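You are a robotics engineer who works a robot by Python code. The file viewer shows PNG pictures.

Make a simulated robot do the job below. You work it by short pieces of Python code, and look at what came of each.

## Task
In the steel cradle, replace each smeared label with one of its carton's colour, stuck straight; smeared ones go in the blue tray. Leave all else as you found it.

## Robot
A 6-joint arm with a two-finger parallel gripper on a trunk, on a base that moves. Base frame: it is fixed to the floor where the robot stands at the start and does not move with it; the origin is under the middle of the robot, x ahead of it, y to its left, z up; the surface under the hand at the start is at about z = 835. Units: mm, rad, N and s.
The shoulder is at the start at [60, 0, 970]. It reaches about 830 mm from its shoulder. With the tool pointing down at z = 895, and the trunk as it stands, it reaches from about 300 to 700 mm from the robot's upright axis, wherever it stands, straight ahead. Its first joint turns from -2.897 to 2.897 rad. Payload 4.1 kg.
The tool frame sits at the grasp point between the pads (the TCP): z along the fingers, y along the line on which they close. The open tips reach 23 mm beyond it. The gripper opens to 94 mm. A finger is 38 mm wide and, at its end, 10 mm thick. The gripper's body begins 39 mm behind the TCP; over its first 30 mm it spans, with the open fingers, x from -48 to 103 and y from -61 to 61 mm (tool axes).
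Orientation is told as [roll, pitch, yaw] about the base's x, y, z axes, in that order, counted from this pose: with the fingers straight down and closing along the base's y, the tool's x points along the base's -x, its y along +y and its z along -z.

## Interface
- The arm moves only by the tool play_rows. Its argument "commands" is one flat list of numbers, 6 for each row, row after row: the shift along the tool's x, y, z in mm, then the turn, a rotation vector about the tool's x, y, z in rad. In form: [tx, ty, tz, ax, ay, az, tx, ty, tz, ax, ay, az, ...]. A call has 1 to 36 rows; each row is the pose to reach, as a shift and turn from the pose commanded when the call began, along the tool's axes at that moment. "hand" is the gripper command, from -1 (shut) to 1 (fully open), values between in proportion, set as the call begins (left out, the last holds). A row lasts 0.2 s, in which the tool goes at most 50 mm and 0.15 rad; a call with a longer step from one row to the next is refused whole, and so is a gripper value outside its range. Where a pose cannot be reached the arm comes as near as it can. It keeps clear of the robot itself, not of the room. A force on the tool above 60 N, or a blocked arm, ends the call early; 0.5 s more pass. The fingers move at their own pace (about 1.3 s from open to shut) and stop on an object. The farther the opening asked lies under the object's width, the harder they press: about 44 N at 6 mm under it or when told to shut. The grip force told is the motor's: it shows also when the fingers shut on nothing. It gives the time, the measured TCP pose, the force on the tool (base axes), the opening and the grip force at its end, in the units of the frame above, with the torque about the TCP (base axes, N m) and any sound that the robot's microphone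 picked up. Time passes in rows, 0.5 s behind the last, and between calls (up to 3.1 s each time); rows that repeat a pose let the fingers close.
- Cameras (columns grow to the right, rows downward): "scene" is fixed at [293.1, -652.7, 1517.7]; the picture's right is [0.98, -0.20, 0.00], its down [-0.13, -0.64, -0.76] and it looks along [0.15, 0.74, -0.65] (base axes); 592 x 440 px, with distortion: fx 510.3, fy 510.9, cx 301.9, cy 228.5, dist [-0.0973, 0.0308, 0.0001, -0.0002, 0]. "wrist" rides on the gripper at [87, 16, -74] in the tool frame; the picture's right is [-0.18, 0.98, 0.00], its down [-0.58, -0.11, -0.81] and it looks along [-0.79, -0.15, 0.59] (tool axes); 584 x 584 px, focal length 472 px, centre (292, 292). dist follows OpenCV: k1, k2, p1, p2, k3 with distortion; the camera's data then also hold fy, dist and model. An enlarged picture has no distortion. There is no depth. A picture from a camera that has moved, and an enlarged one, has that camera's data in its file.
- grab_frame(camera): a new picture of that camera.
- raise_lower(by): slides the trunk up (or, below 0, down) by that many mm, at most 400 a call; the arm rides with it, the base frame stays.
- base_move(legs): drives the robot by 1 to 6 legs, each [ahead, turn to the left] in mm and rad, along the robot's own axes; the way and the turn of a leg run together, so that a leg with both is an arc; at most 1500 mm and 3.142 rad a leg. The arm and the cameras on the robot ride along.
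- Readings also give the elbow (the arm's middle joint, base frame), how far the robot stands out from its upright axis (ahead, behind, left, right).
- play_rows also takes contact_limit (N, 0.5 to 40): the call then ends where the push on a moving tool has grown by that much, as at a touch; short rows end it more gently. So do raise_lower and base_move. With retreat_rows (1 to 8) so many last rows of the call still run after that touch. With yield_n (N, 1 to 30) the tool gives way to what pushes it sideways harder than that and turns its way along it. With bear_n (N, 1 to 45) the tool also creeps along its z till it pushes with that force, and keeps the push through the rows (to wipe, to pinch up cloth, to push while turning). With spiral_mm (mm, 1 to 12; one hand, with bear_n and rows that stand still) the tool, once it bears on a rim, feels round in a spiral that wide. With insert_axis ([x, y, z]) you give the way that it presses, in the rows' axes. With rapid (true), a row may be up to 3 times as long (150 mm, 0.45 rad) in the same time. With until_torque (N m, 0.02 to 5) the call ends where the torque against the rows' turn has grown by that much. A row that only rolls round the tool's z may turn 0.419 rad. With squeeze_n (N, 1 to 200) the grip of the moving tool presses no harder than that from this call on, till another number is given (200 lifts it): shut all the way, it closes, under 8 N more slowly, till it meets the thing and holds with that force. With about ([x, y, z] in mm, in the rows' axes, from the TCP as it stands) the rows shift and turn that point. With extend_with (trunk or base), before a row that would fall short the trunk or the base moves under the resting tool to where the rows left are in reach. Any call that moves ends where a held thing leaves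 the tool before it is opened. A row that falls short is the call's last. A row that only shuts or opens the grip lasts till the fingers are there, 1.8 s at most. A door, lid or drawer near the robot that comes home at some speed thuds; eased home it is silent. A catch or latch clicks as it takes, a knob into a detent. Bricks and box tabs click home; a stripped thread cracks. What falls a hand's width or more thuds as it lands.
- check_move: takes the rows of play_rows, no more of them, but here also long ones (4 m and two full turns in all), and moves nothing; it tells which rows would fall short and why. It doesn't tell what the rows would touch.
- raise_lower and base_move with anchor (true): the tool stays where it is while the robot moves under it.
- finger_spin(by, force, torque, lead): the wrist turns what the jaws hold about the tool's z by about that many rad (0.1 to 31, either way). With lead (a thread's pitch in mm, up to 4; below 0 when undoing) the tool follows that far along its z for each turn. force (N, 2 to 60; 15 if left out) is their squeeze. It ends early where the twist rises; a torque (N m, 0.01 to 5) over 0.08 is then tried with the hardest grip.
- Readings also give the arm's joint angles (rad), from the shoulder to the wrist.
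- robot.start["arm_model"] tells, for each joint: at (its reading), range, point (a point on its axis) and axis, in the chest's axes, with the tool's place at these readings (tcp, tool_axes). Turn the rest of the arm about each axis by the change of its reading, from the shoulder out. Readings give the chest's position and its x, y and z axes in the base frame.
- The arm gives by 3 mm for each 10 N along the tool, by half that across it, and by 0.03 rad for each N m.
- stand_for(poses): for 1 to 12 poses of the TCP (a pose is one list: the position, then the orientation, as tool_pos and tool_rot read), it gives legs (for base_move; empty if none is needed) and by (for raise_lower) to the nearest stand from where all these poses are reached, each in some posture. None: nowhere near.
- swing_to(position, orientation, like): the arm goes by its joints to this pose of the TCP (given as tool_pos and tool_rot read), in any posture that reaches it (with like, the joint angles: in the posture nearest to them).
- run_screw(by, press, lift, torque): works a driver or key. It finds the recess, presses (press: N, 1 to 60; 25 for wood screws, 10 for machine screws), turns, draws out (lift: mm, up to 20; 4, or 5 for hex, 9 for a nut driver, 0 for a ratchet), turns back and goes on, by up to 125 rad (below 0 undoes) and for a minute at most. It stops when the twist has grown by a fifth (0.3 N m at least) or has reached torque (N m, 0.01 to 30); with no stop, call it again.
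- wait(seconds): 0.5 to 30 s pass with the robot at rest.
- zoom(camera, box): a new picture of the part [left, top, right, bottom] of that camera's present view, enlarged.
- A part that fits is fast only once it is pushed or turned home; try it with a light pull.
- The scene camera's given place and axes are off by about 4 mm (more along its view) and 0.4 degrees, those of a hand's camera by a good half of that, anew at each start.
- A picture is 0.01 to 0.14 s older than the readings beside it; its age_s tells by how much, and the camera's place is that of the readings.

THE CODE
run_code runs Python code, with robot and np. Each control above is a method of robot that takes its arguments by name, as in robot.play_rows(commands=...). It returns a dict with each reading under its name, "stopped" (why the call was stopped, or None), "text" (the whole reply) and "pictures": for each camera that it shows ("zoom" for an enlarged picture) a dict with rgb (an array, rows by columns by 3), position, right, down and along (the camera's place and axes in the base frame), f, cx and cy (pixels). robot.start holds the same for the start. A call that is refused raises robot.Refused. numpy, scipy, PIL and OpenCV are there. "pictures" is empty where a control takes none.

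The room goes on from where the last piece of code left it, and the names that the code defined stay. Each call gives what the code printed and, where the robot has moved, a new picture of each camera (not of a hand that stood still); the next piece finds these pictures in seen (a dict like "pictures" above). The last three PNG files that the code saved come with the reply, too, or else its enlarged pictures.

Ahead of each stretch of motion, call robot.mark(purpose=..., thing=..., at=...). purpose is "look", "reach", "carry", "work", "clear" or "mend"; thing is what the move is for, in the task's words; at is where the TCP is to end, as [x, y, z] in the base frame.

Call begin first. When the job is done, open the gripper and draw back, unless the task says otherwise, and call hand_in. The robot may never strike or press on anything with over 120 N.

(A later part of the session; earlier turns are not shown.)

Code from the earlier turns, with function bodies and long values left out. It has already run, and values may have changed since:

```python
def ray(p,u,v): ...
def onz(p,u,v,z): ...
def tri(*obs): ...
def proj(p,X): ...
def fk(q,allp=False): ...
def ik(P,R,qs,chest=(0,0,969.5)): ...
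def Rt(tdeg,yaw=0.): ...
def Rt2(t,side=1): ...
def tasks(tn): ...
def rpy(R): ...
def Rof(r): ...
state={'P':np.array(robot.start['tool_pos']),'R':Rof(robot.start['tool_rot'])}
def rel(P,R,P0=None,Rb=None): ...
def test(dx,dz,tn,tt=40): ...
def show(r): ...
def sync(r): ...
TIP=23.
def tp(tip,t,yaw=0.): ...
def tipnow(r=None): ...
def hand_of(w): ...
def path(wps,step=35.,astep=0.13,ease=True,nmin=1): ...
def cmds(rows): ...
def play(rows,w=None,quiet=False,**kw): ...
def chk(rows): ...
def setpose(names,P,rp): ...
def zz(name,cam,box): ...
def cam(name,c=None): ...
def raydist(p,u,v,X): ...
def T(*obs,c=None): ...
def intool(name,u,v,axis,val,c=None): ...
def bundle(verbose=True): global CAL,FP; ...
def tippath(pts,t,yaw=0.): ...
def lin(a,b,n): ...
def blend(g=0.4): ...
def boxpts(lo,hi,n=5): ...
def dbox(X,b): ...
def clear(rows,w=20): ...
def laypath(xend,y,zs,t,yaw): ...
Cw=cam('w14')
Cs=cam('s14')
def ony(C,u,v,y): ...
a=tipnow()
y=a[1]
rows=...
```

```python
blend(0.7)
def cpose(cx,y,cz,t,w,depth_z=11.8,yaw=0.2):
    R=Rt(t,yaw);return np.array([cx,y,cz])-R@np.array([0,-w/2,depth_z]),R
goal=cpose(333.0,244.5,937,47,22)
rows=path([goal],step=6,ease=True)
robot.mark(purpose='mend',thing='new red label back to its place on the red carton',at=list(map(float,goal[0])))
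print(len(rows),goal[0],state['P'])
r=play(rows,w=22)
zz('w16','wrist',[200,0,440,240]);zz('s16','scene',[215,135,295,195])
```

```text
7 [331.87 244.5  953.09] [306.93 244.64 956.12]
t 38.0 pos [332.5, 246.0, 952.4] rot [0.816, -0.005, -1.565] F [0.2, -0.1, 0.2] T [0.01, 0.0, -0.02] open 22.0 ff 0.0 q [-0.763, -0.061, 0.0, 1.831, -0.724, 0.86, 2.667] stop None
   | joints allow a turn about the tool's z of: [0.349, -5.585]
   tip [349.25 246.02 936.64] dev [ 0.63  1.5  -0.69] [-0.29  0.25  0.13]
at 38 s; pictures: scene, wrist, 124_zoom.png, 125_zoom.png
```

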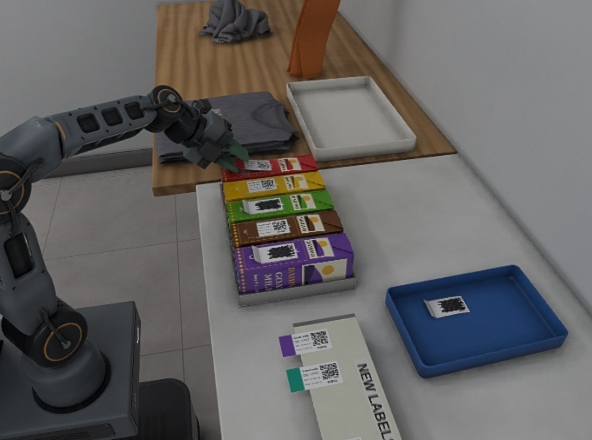

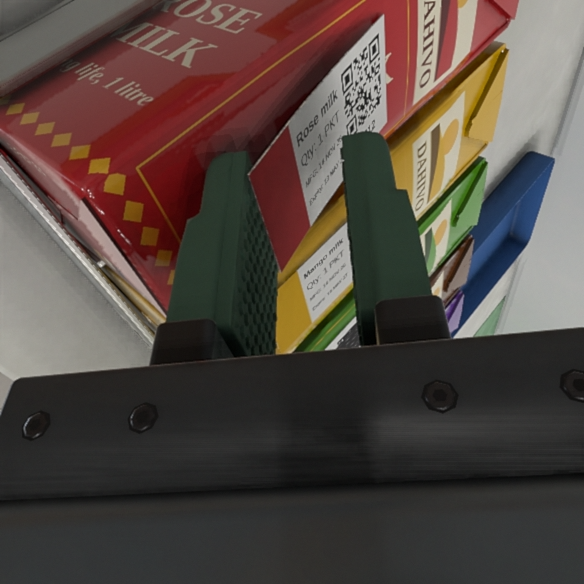

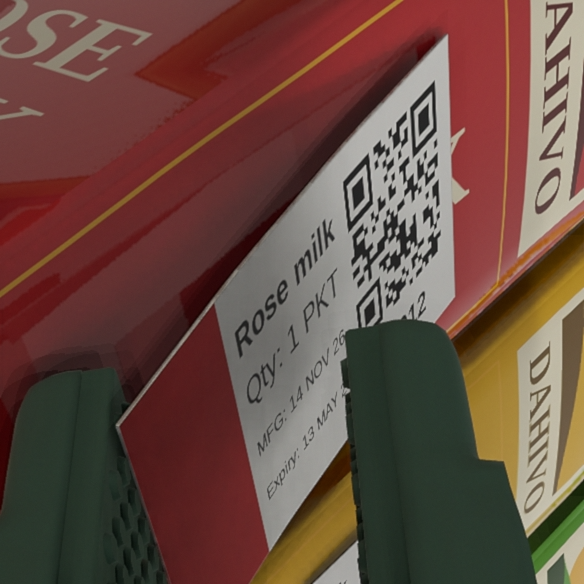

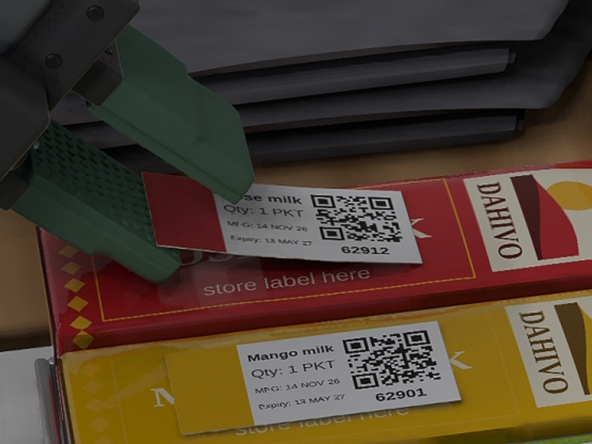

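```python
print('end far',T(('w16',446,35),('s16',399,190)),'end near',T(('w16',455,296),('s16',422,263)))
blend(0.3)
c0=state['P']+state['R']@np.array([0,-11,11.8]);print(c0)
rows=[cpose(c0[0]+dx,c0[1],c0[2]+dz,t,22) for t,dx,dz in [(44,0,0),(38,0,0),(31,0,-0.3),(25,-0.5,-0.6),(20,-2,-0.8),(16,-4,-0.8),(14,-5.5,-0.8)]]
robot.mark(purpose='clear',thing='new red label on the red carton',at=list(map(float,rows[-1][0])))
r=play(rows)
zz('w17','wrist',[200,0,480,280]);zz('s17','scene',[215,135,295,195])
```

```text
end far (array([407.51, 263.74, 920.89]), [0.84, 0.84]) end near (array([408.29, 225.76, 920.63]), [0.92, 0.92])
[333.17 244.93 936.79]
t 39.8 pos [334.4, 245.8, 950.0] rot [0.243, 0.003, -1.568] F [-0.3, -0.1, -0.1] T [-0.02, 0.02, -0.01] open 22.0 ff 0.1 q [-0.614, 0.161, 0.0, 1.431, -0.138, 1.351, 2.199] stop None
   | joints allow a turn about the tool's z of: [0.698, -5.061]
   tip [339.93 245.88 927.68] dev [-1.09  0.84 -0.1 ] [ 0.17  0.08 -0.04]
at 40 s; pictures: scene, wrist, 128_zoom.png, 129_zoom.png
```

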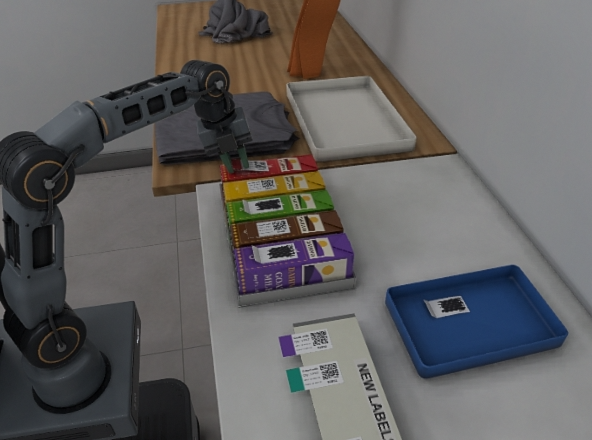

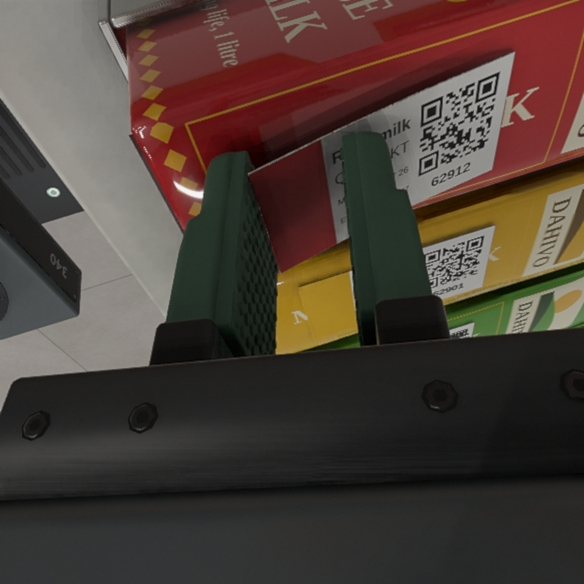

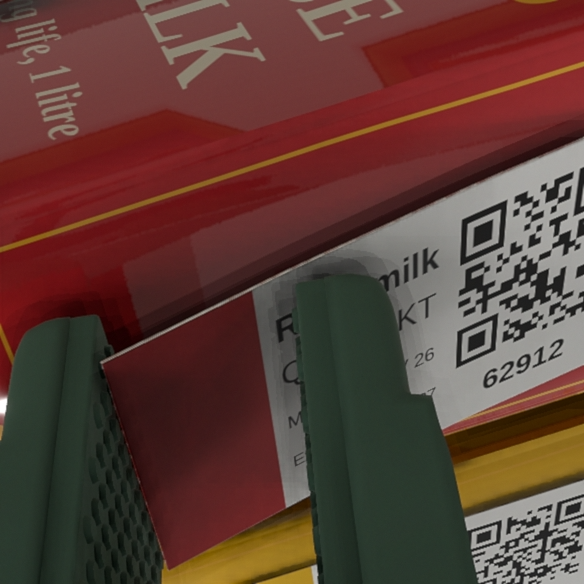

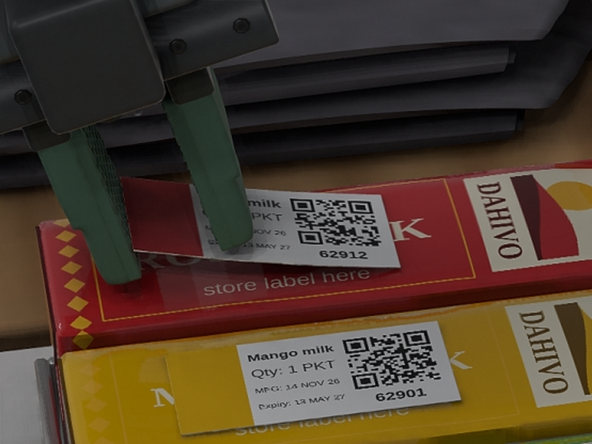

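```python
zz('w17b','wrist',[230,0,560,330])
print('start far',intool('w17',102,363,0,18.5),'start near',intool('w17',168,569,0,-19.5),intool('s17',133,250,0,-19.5))
print('s ends',onz(cam('s17'),381,194,920),onz(cam('s17'),401,267,920))
print('tri',T(('w17',102,363),('s17',121,176)),T(('w17',168,569),('s17',133,250)))
```

```text
start far [18.5  -8.31 12.35] start near [-19.5   -8.78  12.5 ] [-19.5  -10.7   13.14]
s ends [401.56 262.95 920.  ] [401.5  224.78 920.  ]
tri (array([328.42, 263.64, 935.13]), [0.81, 0.81]) (array([328.06, 225.63, 935.07]), [0.86, 0.86])
at 40 s; pictures: 131_zoom.png
```

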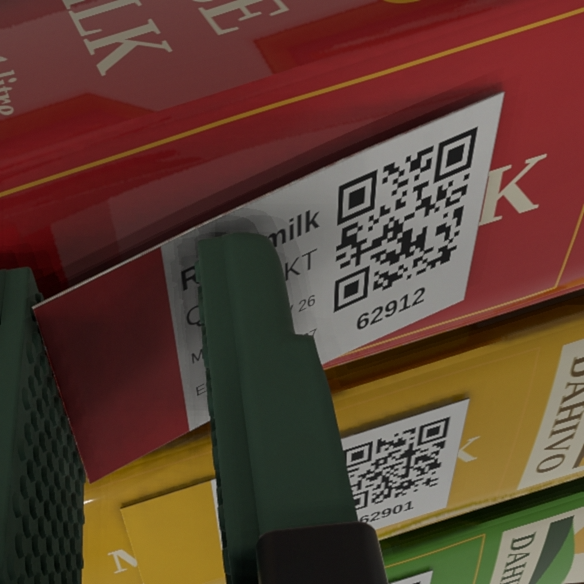

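```python
blend(0.5)
y=245.3
rows=[cpose(329.5,y,935.5,13,34,12.5),cpose(331,y,936.5,10,46,12.5),cpose(332.3,y,937.5,5,46,12.5),cpose(333,y,938.5,0,46,12.5),cpose(333.2,y,938.5,-3,46,12.5)]
end=cpose(333.2,y,931,-3,46,12.5)
robot.mark(purpose='work',thing='pin the new red label to the red carton',at=list(map(float,end[0])))
r=play(rows,w=46)
zz('s18','scene',[215,135,295,195])
rows=[cpose(333.2,y,z,-3,46,12.5) for z in (937,935.8,934.8,933.8,932.8,931.8,930.8,929.8)]
r=play(rows,contact_limit=7)
zz('w19','wrist',[150,0,550,400]);zz('s19','scene',[215,135,295,195])
```

```text
t 41.1 pos [357.0, 246.0, 950.3] rot [-0.049, -0.004, -1.567] F [-0.2, 0.4, -0.2] T [0.01, 0.03, 0.02] open 45.8 ff 0.0 q [-0.532, 0.394, 0.0, 1.1, 0.023, 1.693, 2.1] stop None
   | joints allow a turn about the tool's z of: [0.873, -5.061]
   tip [355.87 245.9  927.33] dev [0.18 0.62 0.52] [-0.23 -0.19  0.02]
t 43.0 pos [356.3, 246.0, 943.7] rot [-0.047, -0.003, -1.567] F [1.2, -1.4, 5.0] T [0.03, -0.22, 0.04] open 46.2 ff 1.4 q [-0.531, 0.384, 0.0, 1.134, 0.023, 1.663, 2.1] stop None
   | joints allow a turn about the tool's z of: [0.873, -5.061]
   tip [355.22 245.93 920.73] dev [-0.52  0.62  2.62] [-0.17 -0.31  0.02]
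at 43 s; pictures: scene, wrist, 133_zoom.png, 135_zoom.png, 136_zoom.png
```

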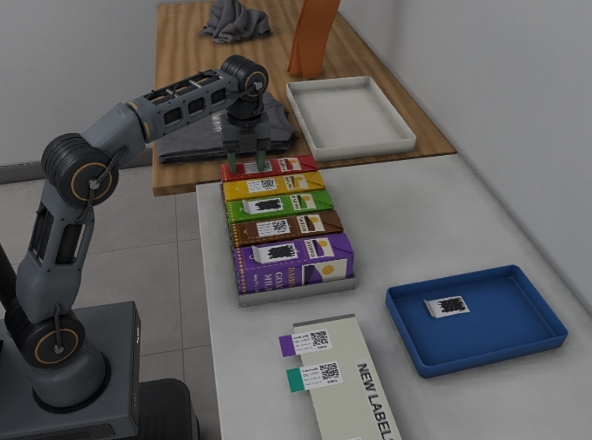

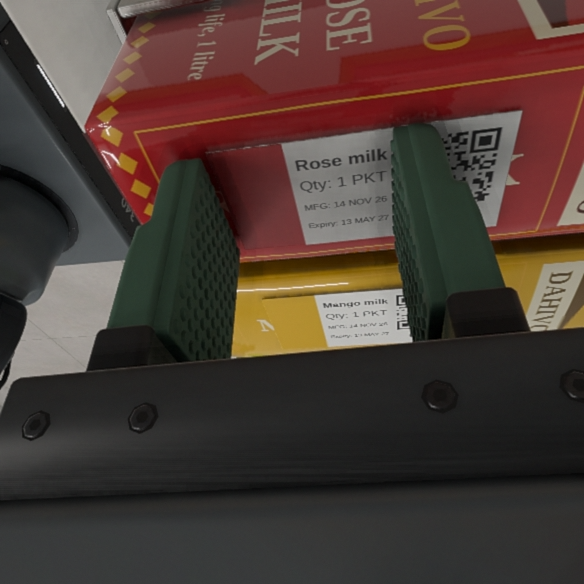

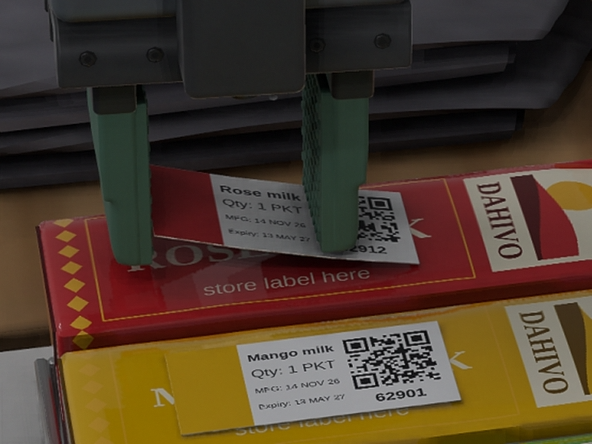

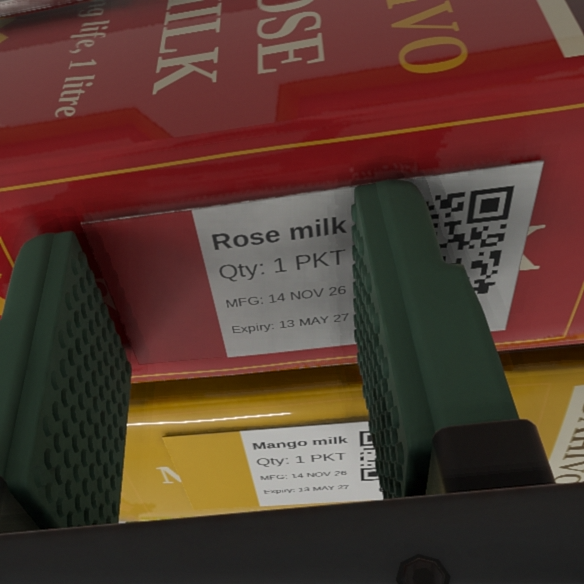

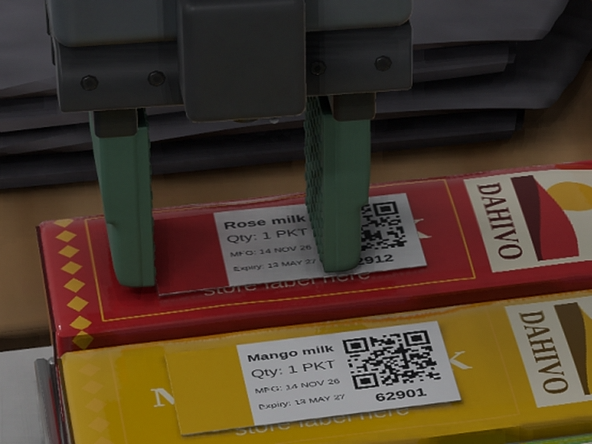

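```python
C=cam('s19')
cs=[onz(C,*q,919.8) for q in [(158,296),(427,266),(406,193),(213,212),(229,285)]];print(cs,np.degrees(np.arctan2(*(cs[1]-cs[0])[1::-1])))
y=244.4
rows=[tp((356,245.3,926),-2,0.2),tp((368,y,928),-1,0.2),tp((386,y,927.5),0,0.2),tp((397,y,925),0,0.2),tp((399,y,921.5),0,0.2),tp((399,y,918),0,0.2)]+[tp((399,y,915),0,0.2)]*3
robot.mark(purpose='work',thing='press the new red label down',at=list(map(float,rows[-1][0])))
r=play(rows[:1],quiet=True)
r=play(rows[1:],w=1.5)
zz('w20','wrist',[0,0,400,400]);zz('s20','scene',[215,135,295,195])
```

```text
[array([332.74, 224.32, 919.8 ]), array([408.82, 224.11, 919.8 ]), array([408.79, 262.34, 919.8 ]), array([352.73, 263.49, 919.8 ]), array([352.84, 225.78, 919.8 ])] -0.15722693840790408
t 45.4 pos [399.4, 244.3, 942.1] rot [0.006, 0.002, -1.568] F [1.6, 1.5, 7.5] T [-0.01, 0.02, 0.02] open 0.0 ff 33.5 q [-0.496, 0.503, 0.0, 0.96, 0.0, 1.674, 2.063] stop None
   | mean force: [1.21, 1.49, 7.55]
   | joints allow a turn about the tool's z of: [0.873, -5.061]
   tip [399.54 244.35 919.1 ] dev [ 0.4 -0.1  4.1] [ 0.12 -0.34 -0.04]
at 45 s; pictures: scene, wrist, 140_zoom.png, 141_zoom.png
```

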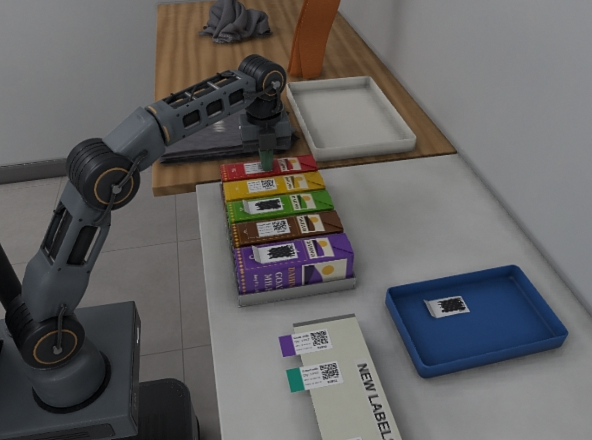

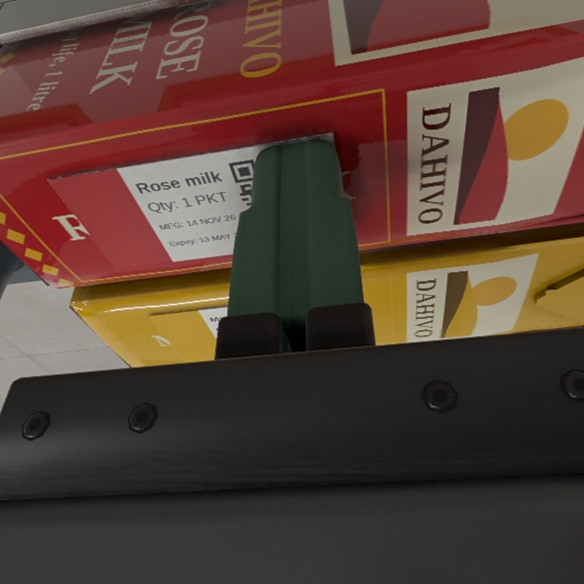

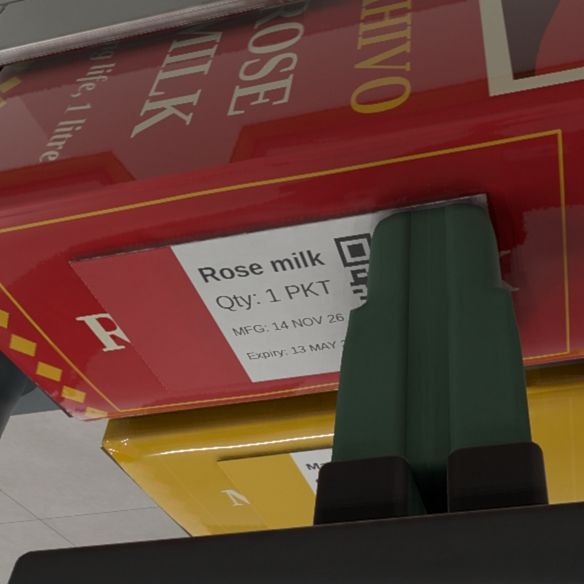

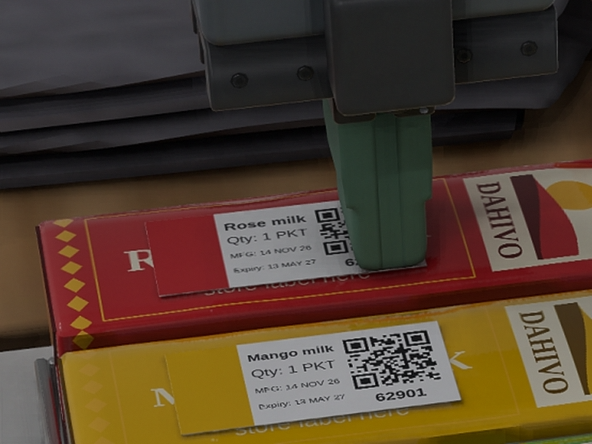

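```python
def pressrows(x,y,zc,xprev=None,depth=6.6):
    rows=[]
    if xprev is not None: rows+=[tp((xprev,y,zc+2.5),0,0.2),tp(((x+xprev)/2,y,zc+5),0,0.2),tp((x,y,zc+3),0,0.2)]
    rows+=[tp((x,y,zc-2),0,0.2)]+[tp((x,y,zc-depth),0,0.2)]*2
    return rows
y=244.4
robot.mark(purpose='work',thing='press the new red label down',at=[343,y,942])
r=play([tp((399,y,912.5),0,0.2)]*2,quiet=True);print(r['wrist_force'],tipnow())
xp=399
for x in (380,361,343):
    r=play(pressrows(x,y,919.1,xp),quiet=True);print(r['wrist_force'],tipnow(),r['stopped']);xp=x
    if r['stopped']: break
zz('w21','wrist',[200,0,584,384]);zz('s21','scene',[215,135,295,195])
```

```text
[1.3, 1.6, 12.5] [399.53 244.37 919.1 ]
[3.2, 3.5, 12.6] [379.75 245.57 920.6 ] None
[3.3, 4.0, 15.2] [360.85 244.37 919.4 ] None
[-0.4, 1.1, 13.0] [342.24 245.49 920.6 ] None
at 50 s; pictures: scene, wrist, 147_zoom.png, 148_zoom.png
```

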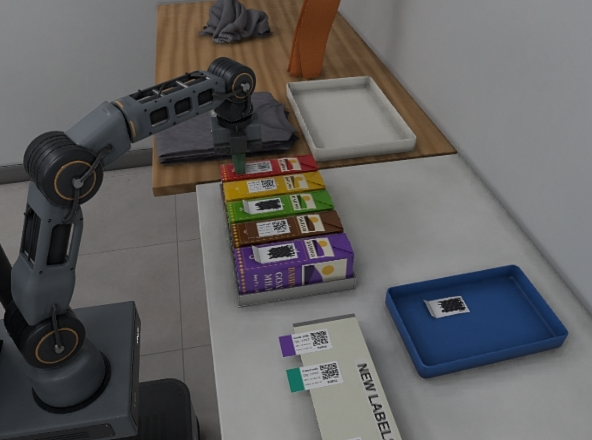

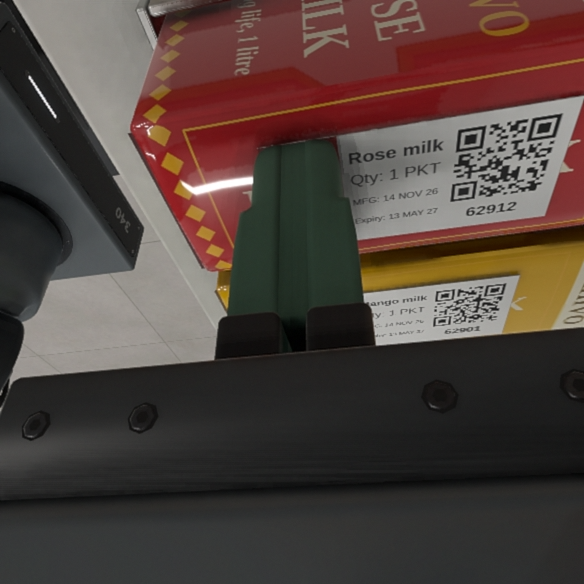

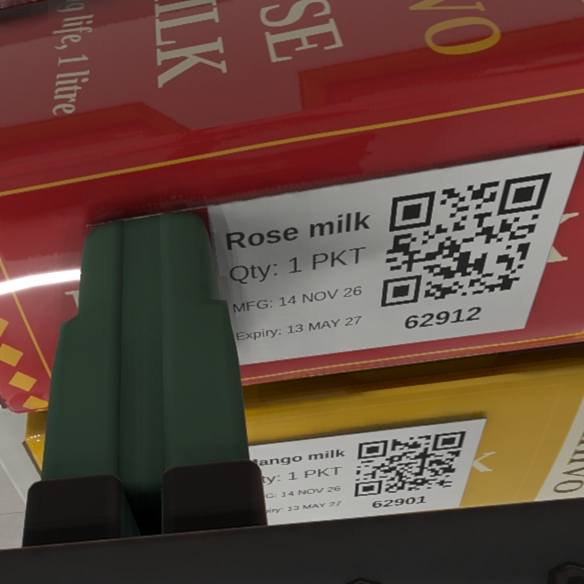

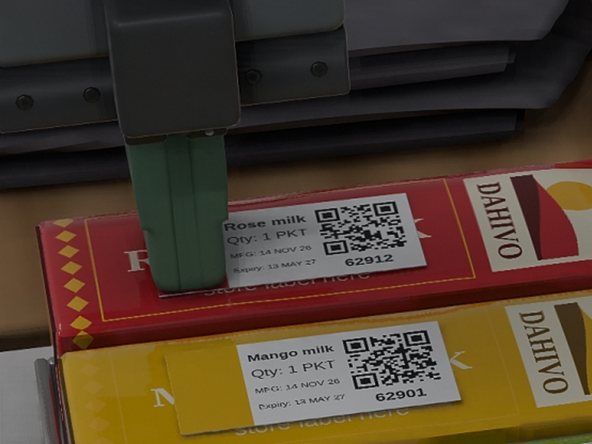

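```python
C=cam('s_green')
g=[onz(C,*q,919.8) for q in [(150,112),(168,192),(385,165),(360,86)]];print('green',g,[onz(C,*q,927.6) for q in [(115,94),(130,174)]])
C=cam('s_purple')
pp=[onz(C,*q,919.8) for q in [(177,143),(196,238),(424,204),(397,112)]];print('purple',pp,[onz(C,*q,927.6) for q in [(138,127),(156,221)]])
C=cam('s_red')
print('red',[onz(C,*q,919.8) for q in [(96,127),(111,193),(307,170),(289,106)]],[onz(C,*q,927.6) for q in [(64,110),(77,175)]])
goal=tp((336.5,110.5,941),20,0.1)
rows=[tp((343,244.4,924),0,0.2)]
sP,sR=state['P'],state['R'];state['P'],state['R']=rows[0]
rows+=path([tp((341,225,948),4),tp((336,140,955),16),goal],step=32)
state['P'],state['R']=sP,sR
clear(rows,18)
robot.mark(purpose='reach',thing='tab of the smeared label on the green carton',at=list(map(float,goal[0])))
if chk(rows):
    r=play(rows[:2],quiet=True)
    r=play(rows[2:],w=18)
zz('w22','wrist',[180,0,540,360]);zz('s22','scene',[205,140,325,230])
```

```text
green [array([345.23, 129.79, 919.8 ]), array([345.69,  91.78, 919.8 ]), array([408.27,  91.68, 919.8 ]), array([407.56, 130.01, 919.8 ])] [array([335.58, 130.15, 927.6 ]), array([335.47,  92.26, 927.6 ])]
purple [array([347.22,  -3.63, 919.8 ]), array([347.05, -41.89, 919.8 ]), array([409.7 , -41.18, 919.8 ]), array([409.54,  -3.19, 919.8 ])] [array([336.82,  -3.49, 927.6 ]), array([336.76, -41.31, 927.6 ])]
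red [array([343.91, 263.65, 919.8 ]), array([344.42, 225.41, 919.8 ]), array([406.87, 225.88, 919.8 ]), array([406.92, 263.53, 919.8 ])] [array([334.22, 263.58, 927.6 ]), array([334.41, 225.94, 927.6 ])]
near: {('fing', 'cartons'): (0.0, 0)}
q end [-0.33 -0.11  0.    1.72 -0.12  1.2   1.93] max step [0.06 0.09 0.   0.11 0.03 0.09 0.05] q6 min 1.2 q7 max 2.12
8 rows: every row is in reach
t 52.2 pos [330.9, 111.8, 963.1] rot [0.348, -0.003, -1.569] F [-1.1, 0.2, -0.6] T [-0.02, 0.02, 0.0] open 17.9 ff 0.0 q [-0.333, -0.101, 0.0, 1.705, -0.124, 1.211, 1.927] stop None
   | joints allow a turn about the tool's z of: [1.047, -4.887]
   tip [338.74 111.75 941.48] dev [2.27 1.31 0.49] [-0.17  0.06  0.  ]
at 52 s; pictures: scene, wrist, 153_zoom.png, 154_zoom.png
```

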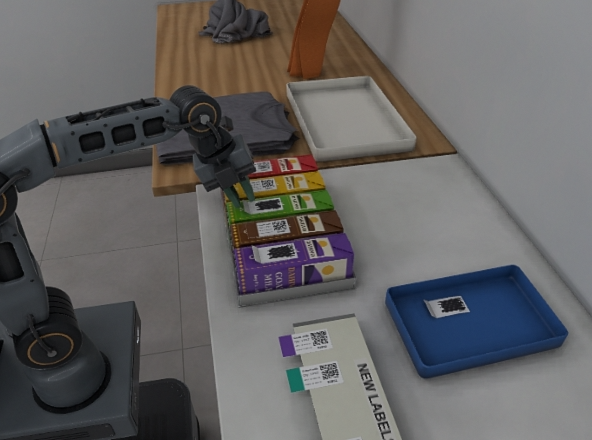

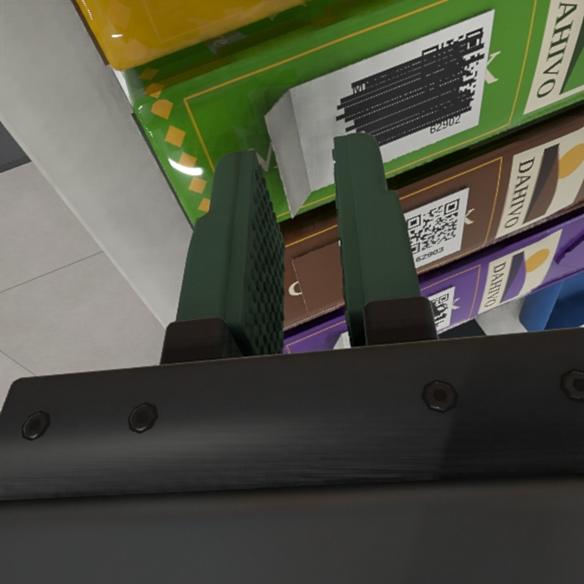

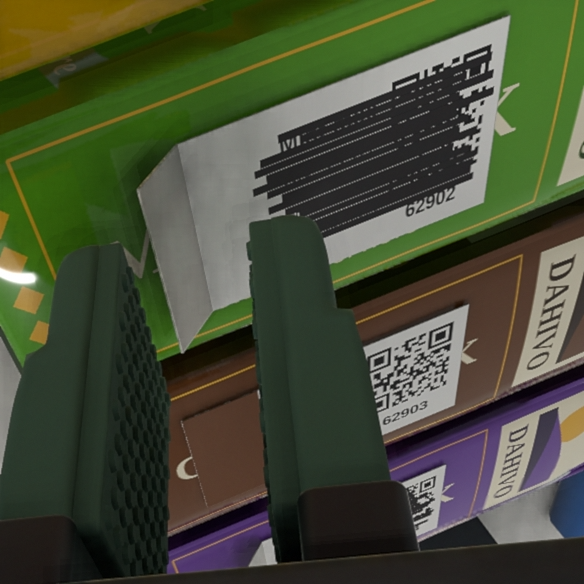

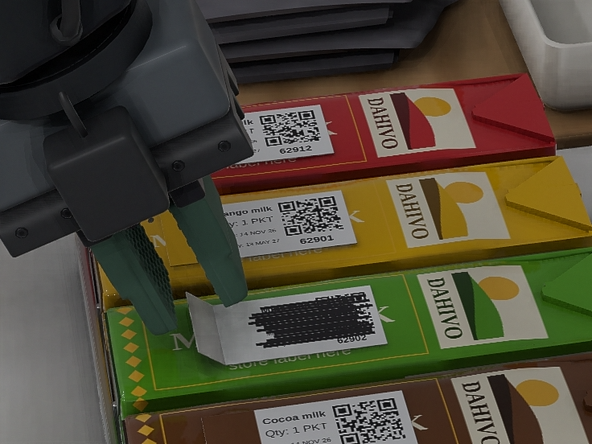

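```python
Cw=cam('w22')
print('tab',T(('w22',137,189),('s_green',115,94)),T(('w22',183,353),('s_green',130,174)))
print('hinge',T(('w22',178,144),('s_green',150,112)),T(('w22',212,312),('s_green',168,192)))
print('end',T(('w22',510,15),('s_green',360,86)),T(('w22',484,202),('s_green',385,165)))
blend(0.7)
a=tipnow();b=np.array([341.2,111.0,928.]);c=np.array([343.2,111.0,922.5])
robot.mark(purpose='reach',thing='tab of the smeared label on the green carton',at=list(map(float,tp(c,20)[0])))
rows=tippath(lin(a,b,3)+lin(b,c,5),20,0.1)
r=play(rows,contact_limit=2.5)
zz('w23','wrist',[200,70,380,250])
```

```text
tab (array([336.27, 129.51, 928.21]), [0.74, 0.74]) (array([336.41,  91.43, 928.41]), [1.0, 1.0])
hinge (array([346.13, 129.56, 920.2 ]), [0.95, 0.95]) (array([346.28,  91.36, 920.28]), [0.63, 0.63])
end (array([408.34, 130.11, 920.37]), [0.96, 0.96]) (array([409.04,  91.97, 920.11]), [0.87, 0.87])
t 54.2 pos [332.7, 109.9, 948.1] rot [0.35, 0.003, -1.568] F [0.2, 0.0, 0.3] T [-0.02, -0.01, 0.01] open 17.9 ff 0.1 q [-0.323, -0.101, 0.0, 1.754, -0.115, 1.159, 1.92] stop stopped in row 8: the force on the tool changed by as much as was asked; the commanded pose now lies on the row's line, as far along as the tool got
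   | joints allow a turn about the tool's z of: [1.047, -4.887]
   | stopped in row 8: the force on the tool changed by as much as was asked; the commanded pose now lies on the row's line, as far along as the tool got
   tip [340.59 109.99 926.49] dev [0. 0. 0.] [0. 0. 0.]
at 54 s; pictures: scene, wrist, 157_zoom.png
```

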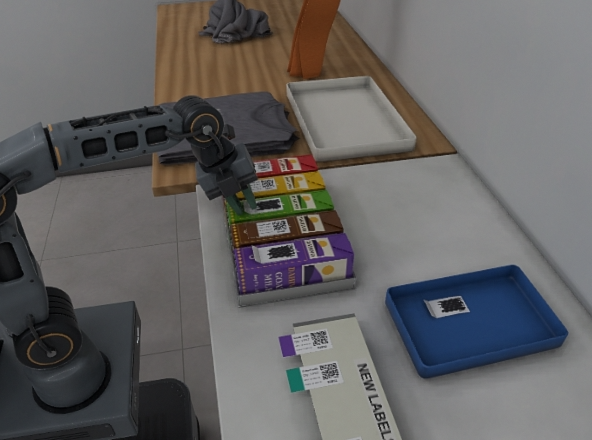

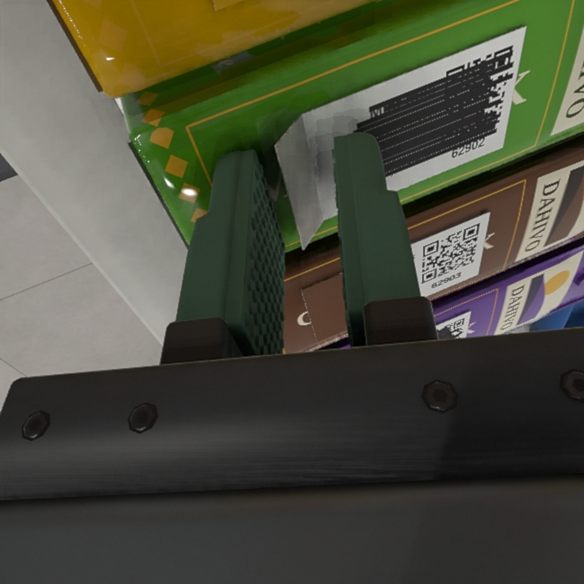

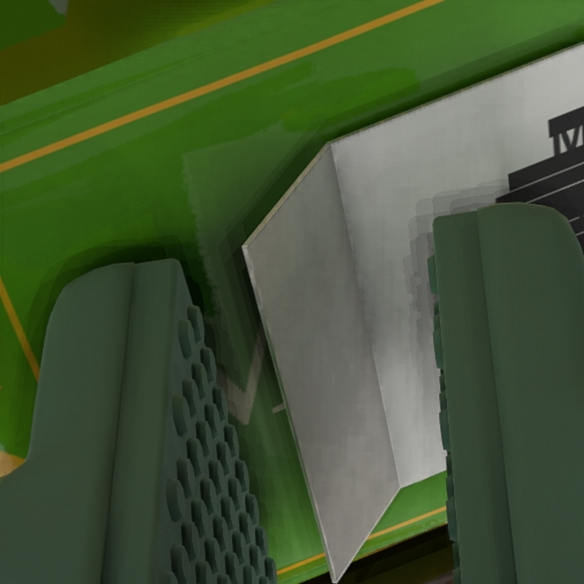

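```python
def pinch_old(yaw=0.1):
    a=tipnow();b=a+[2.8,0.4,-1.2]
    r=play(tippath([a+[1.0,0.2,0]]+lin(a+[1.0,0.2,0],b,2),20,yaw),w=4.5,quiet=True);print(r['opening'],r['wrist_force'],tipnow())
    rows=tippath([b,b+[0.3,0,1],b+[1.2,0,4.5],b+[2.2,0,8],b+[3.5,0,12],b+[5,0,16]],20,yaw)
    return play(rows,w=0)
robot.mark(purpose='work',thing='pinch and peel the smeared label on the green carton',at=list(map(float,tp(tipnow()+[8,0,15],20)[0])))
r=pinch_old()
zz('w24','wrist',[220,20,560,360]);zz('s24','scene',[215,160,305,228])
```

```text
4.1 [-1.1, 0.0, 0.1] [342.79 110.29 924.19]
t 56.9 pos [341.4, 111.8, 961.4] rot [0.349, -0.003, -1.564] F [3.0, 2.2, -1.2] T [0.02, -0.06, 0.14] open 0.1 ff 41.5 q [-0.319, -0.075, 0.0, 1.684, -0.113, 1.201, 1.906] stop None
   | joints allow a turn about the tool's z of: [1.047, -4.887]
   tip [349.27 111.79 939.79] dev [ 0.88  1.43 -1.51] [-0.17  0.    0.29]
at 57 s; pictures: scene, wrist, 161_zoom.png, 162_zoom.png
```

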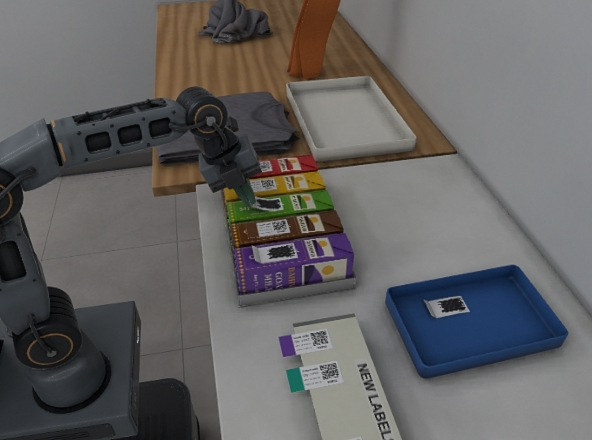

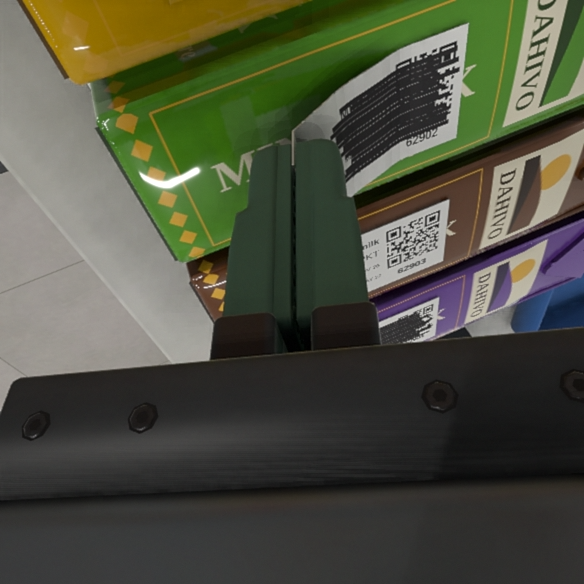

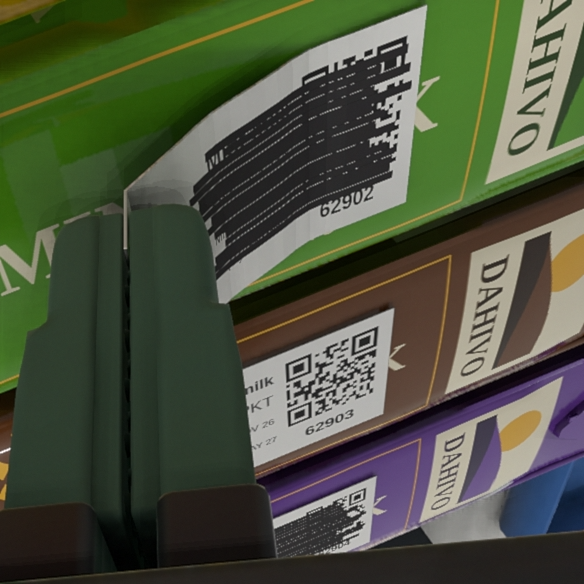

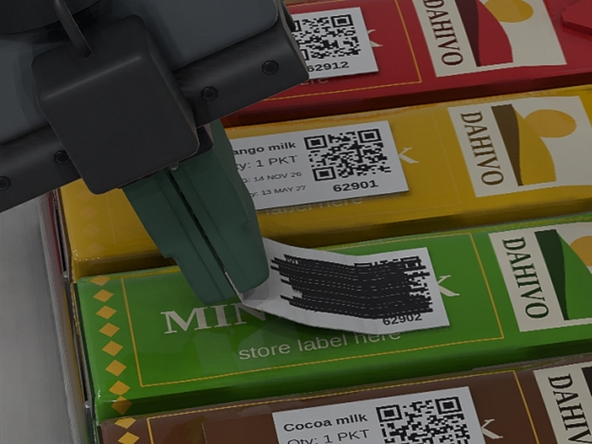

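```python
a=state['P']+TIP*state['R'][:,2]
pts=[a+d for d in ([2,0,3.5],[4.5,0,7.5],[7.5,0,12],[11,0,17],[15,0,23],[19,0,30],[23,0,38],[27,0,46])]
robot.mark(purpose='work',thing='peel the smeared label off the green carton',at=list(map(float,tp(pts[-1],20)[0])))
r=play(tippath(pts,20,0.1),contact_limit=12)
zz('s25','scene',[215,150,315,225])
```

```text
t 59.5 pos [369.1, 109.5, 1007.9] rot [0.348, -0.003, -1.568] F [-0.4, -0.3, 0.3] T [-0.01, -0.02, 0.03] open 0.1 ff 41.5 q [-0.297, 0.035, 0.0, 1.428, -0.103, 1.347, 1.869] stop None
   | joints allow a turn about the tool's z of: [1.047, -4.887]
   tip [376.94 109.46 986.28] dev [ 1.58 -0.87 -1.01] [-0.17  0.06  0.06]
at 60 s; pictures: scene, wrist, 165_zoom.png
```

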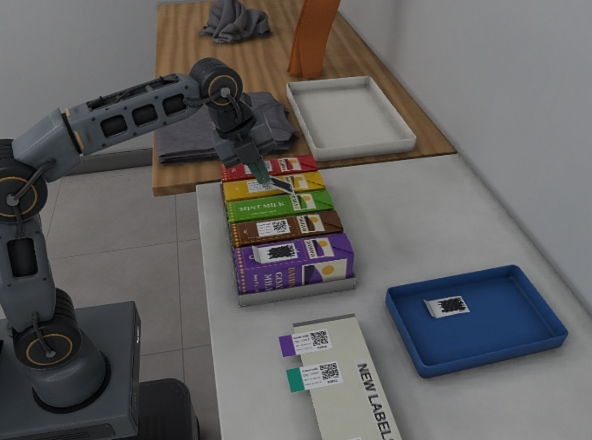

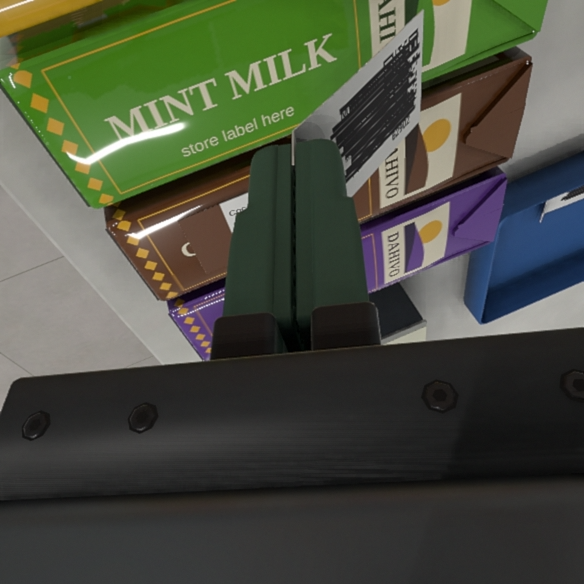

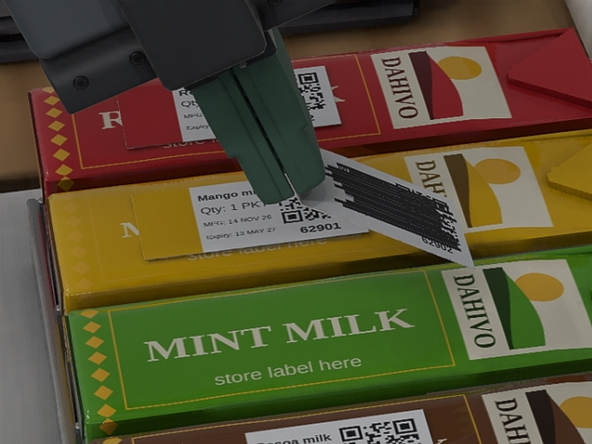

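```python
blend(0.4)
zz('s25b','scene',[220,180,320,235]);zz('w25','wrist',[0,0,400,400])
goal=tp((628,-181,858),35)
robot.mark(purpose='carry',thing='smeared label from the green carton to the blue tray',at=list(map(float,goal[0])))
rows=path([tp((500,-25,982),26),tp((612,-160,920),33),goal],step=40)
clear(rows,0)
if chk(rows): r=play(rows)
zz('s26','scene',[375,230,585,400])
```

```text
near: {('fore', 'cartons'): (20.3, 12), ('fing', 'tray'): (0.0, 11), ('fing', 'table'): (13.4, 12), ('body', 'tray'): (13.9, 12)}
q end [0.31 0.86 0.   0.67 0.2  1.04 1.21] max step [0.08 0.13 0.   0.16 0.03 0.12 0.08] q6 min 1.04 q7 max 1.84
13 rows: every row is in reach
t 62.7 pos [614.0, -180.1, 875.1] rot [0.611, -0.002, -1.572] F [0.3, -0.8, -0.4] T [-0.03, -0.01, -0.01] open 0.1 ff 41.8 q [0.309, 0.85, 0.0, 0.677, 0.201, 1.035, 1.211] stop None
   | joints allow a turn about the tool's z of: [1.745, -4.189]
   tip [ 627.19 -180.15  856.26] dev [-0.81  0.9  -1.74] [-0.11 -0.01 -0.07]
at 63 s; pictures: scene, wrist, 167_zoom.png, 168_zoom.png, 171_zoom.png
```

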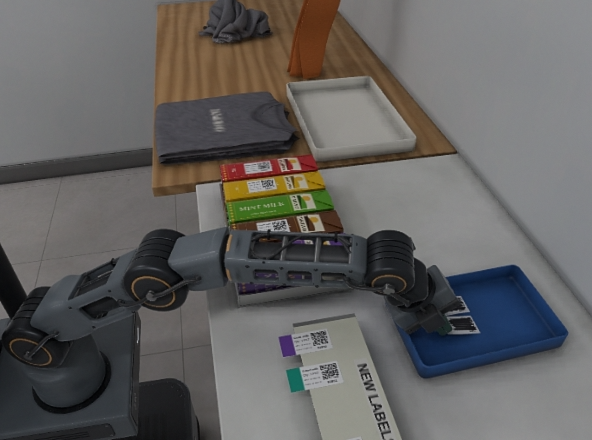

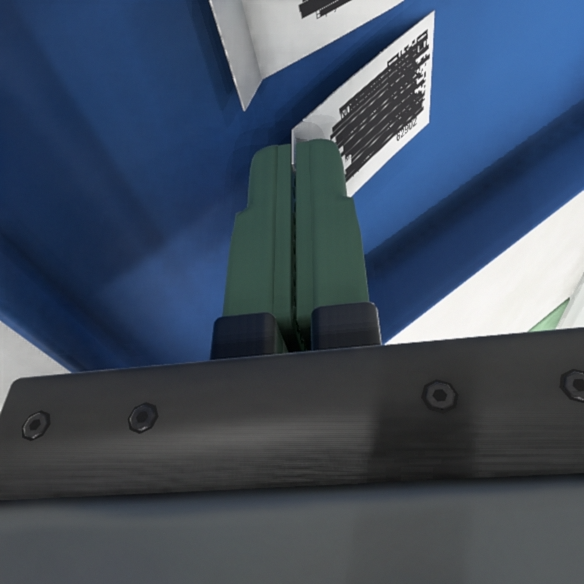

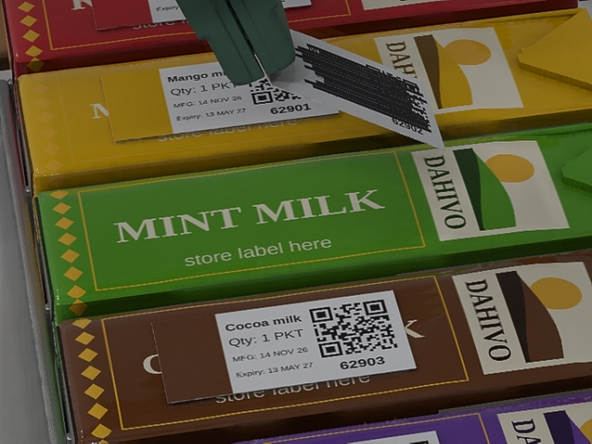

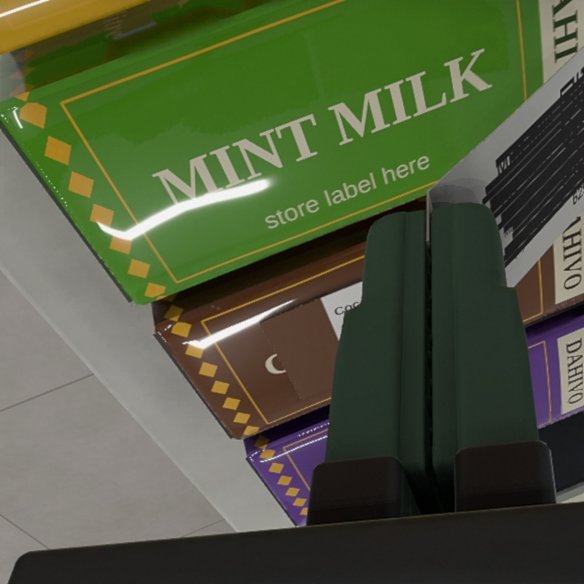

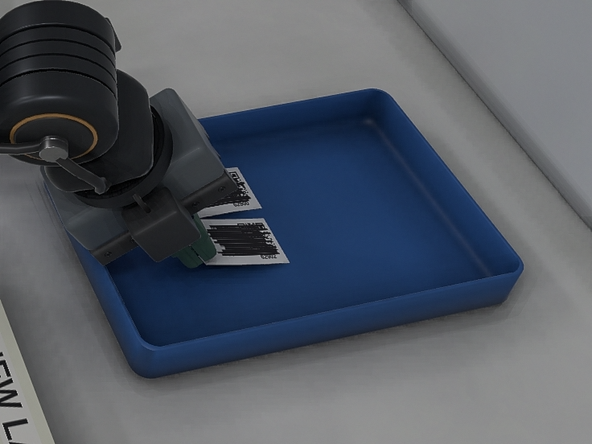

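```python
goal=tp((609,-188,896),37)
robot.mark(purpose='clear',thing='smeared label in the blue tray',at=list(map(float,goal[0])))
r=play([(state['P'],state['R'])]*2+[tp((624,-181,864),35),tp((617,-183,878),36),goal],w=20)
zz('s27','scene',[375,230,585,400])
C=cam('w9c')
print('black',[onz(C,*q,896.6) for q in [(185,74),(246,330)]],'green',[onz(C,*q,896.6) for q in [(273,447),(313,298)]])
print('block bottom end',onz(C,48,388,835),onz(C,275,413,835))
for q in [(90,395),(180,405),(240,412),(50,560),(135,580),(235,580)]: print(q,onz(C,*q,835),onz(C,*q,860))
```

```text
t 64.8 pos [596.1, -187.3, 911.6] rot [0.645, -0.003, -1.572] F [0.1, -0.2, -0.3] T [0.0, 0.0, 0.0] open 20.1 ff 0.0 q [0.332, 0.759, 0.0, 0.738, 0.223, 1.04, 1.187] stop None
   | joints allow a turn about the tool's z of: [1.745, -4.189]
   tip [ 609.93 -187.37  893.22] dev [ 0.94  0.7  -2.77] [-0.17  0.04 -0.07]
black [array([ 352.91, -358.04,  896.6 ]), array([ 353.03, -395.08,  896.6 ])] green [array([ 352.87, -416.17,  896.6 ]), array([ 372.97, -417.27,  896.6 ])]
block bottom end [ 411.65 -505.78  835.  ] [ 500.35 -649.77  835.  ]
(90, 395) [ 423.25 -525.37  835.  ] [ 382.01 -457.87  860.  ]
(180, 405) [ 454.43 -576.15  835.  ] [ 406.08 -497.07  860.  ]
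(240, 412) [ 481.22 -619.91  835.  ] [ 426.76 -530.85  860.  ]
(50, 560) [ 393.56 -530.45  835.  ] [ 359.09 -461.79  860.  ]
(135, 580) [ 416.22 -578.79  835.  ] [ 376.58 -499.1   860.  ]
(235, 580) [ 456.14 -651.74  835.  ] [ 407.4  -555.42  860.  ]
at 65 s; pictures: scene, wrist, 174_zoom.png
```

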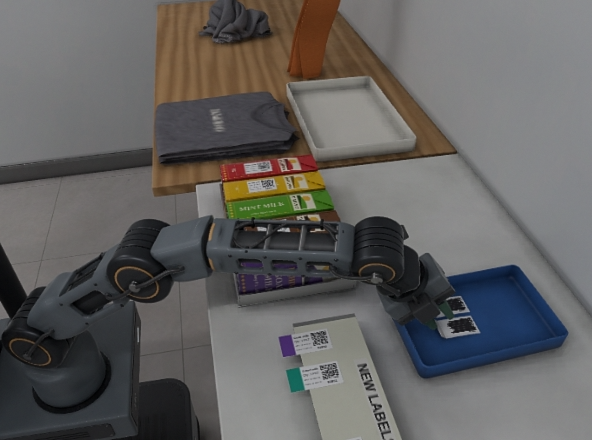

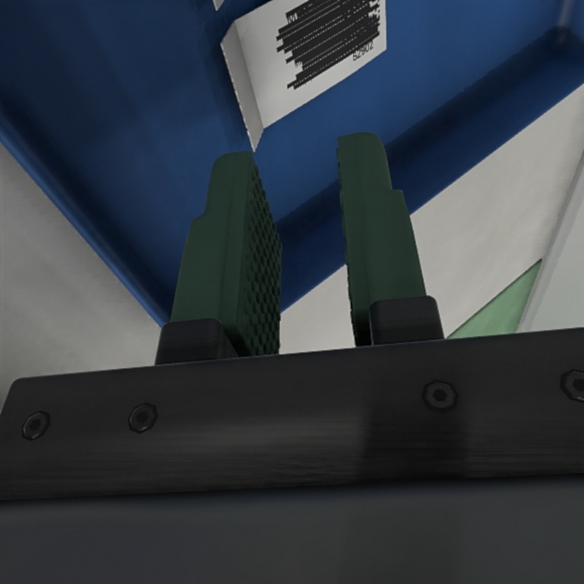

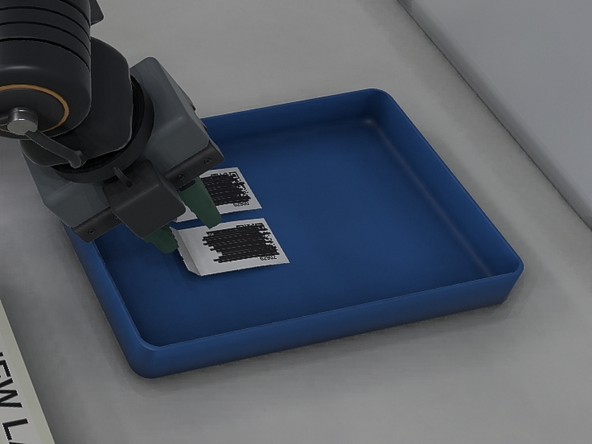

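```python
blend(0.5)
goal=tp((345,-428,932),71)
rows=path([tp((548,-245,945),44),tp((410,-385,955),62),goal],step=38)
clear(rows)
robot.mark(purpose='reach',thing='new green label',at=list(map(float,tp((335,-436.5,906),75)[0])))
if chk(rows): r=play(rows)
zz('w28','wrist',[100,0,460,360])
```

```text
near: {('fing', 'tray'): (21.3, 0), ('fing', 'plate'): (22.0, 11)}
q end [ 1.12  0.36  0.    1.53  1.37  1.05 -0.19] max step [0.08 0.08 0.   0.11 0.12 0.05 0.15] q6 min 0.85 q7 max 1.16
13 rows: every row is in reach
t 67.8 pos [321.5, -425.6, 939.1] rot [1.239, 0.003, -1.574] F [0.6, -0.6, 0.2] T [0.01, 0.0, 0.0] open 20.1 ff 0.1 q [1.117, 0.356, 0.0, 1.541, 1.367, 1.045, -0.192] stop None
   | joints allow a turn about the tool's z of: [3.142, -2.793]
   tip [ 343.25 -425.65  931.61] dev [-1.75  2.4  -0.39] [ 0.17  0.01 -0.18]
at 68 s; pictures: scene, wrist, 178_zoom.png
```

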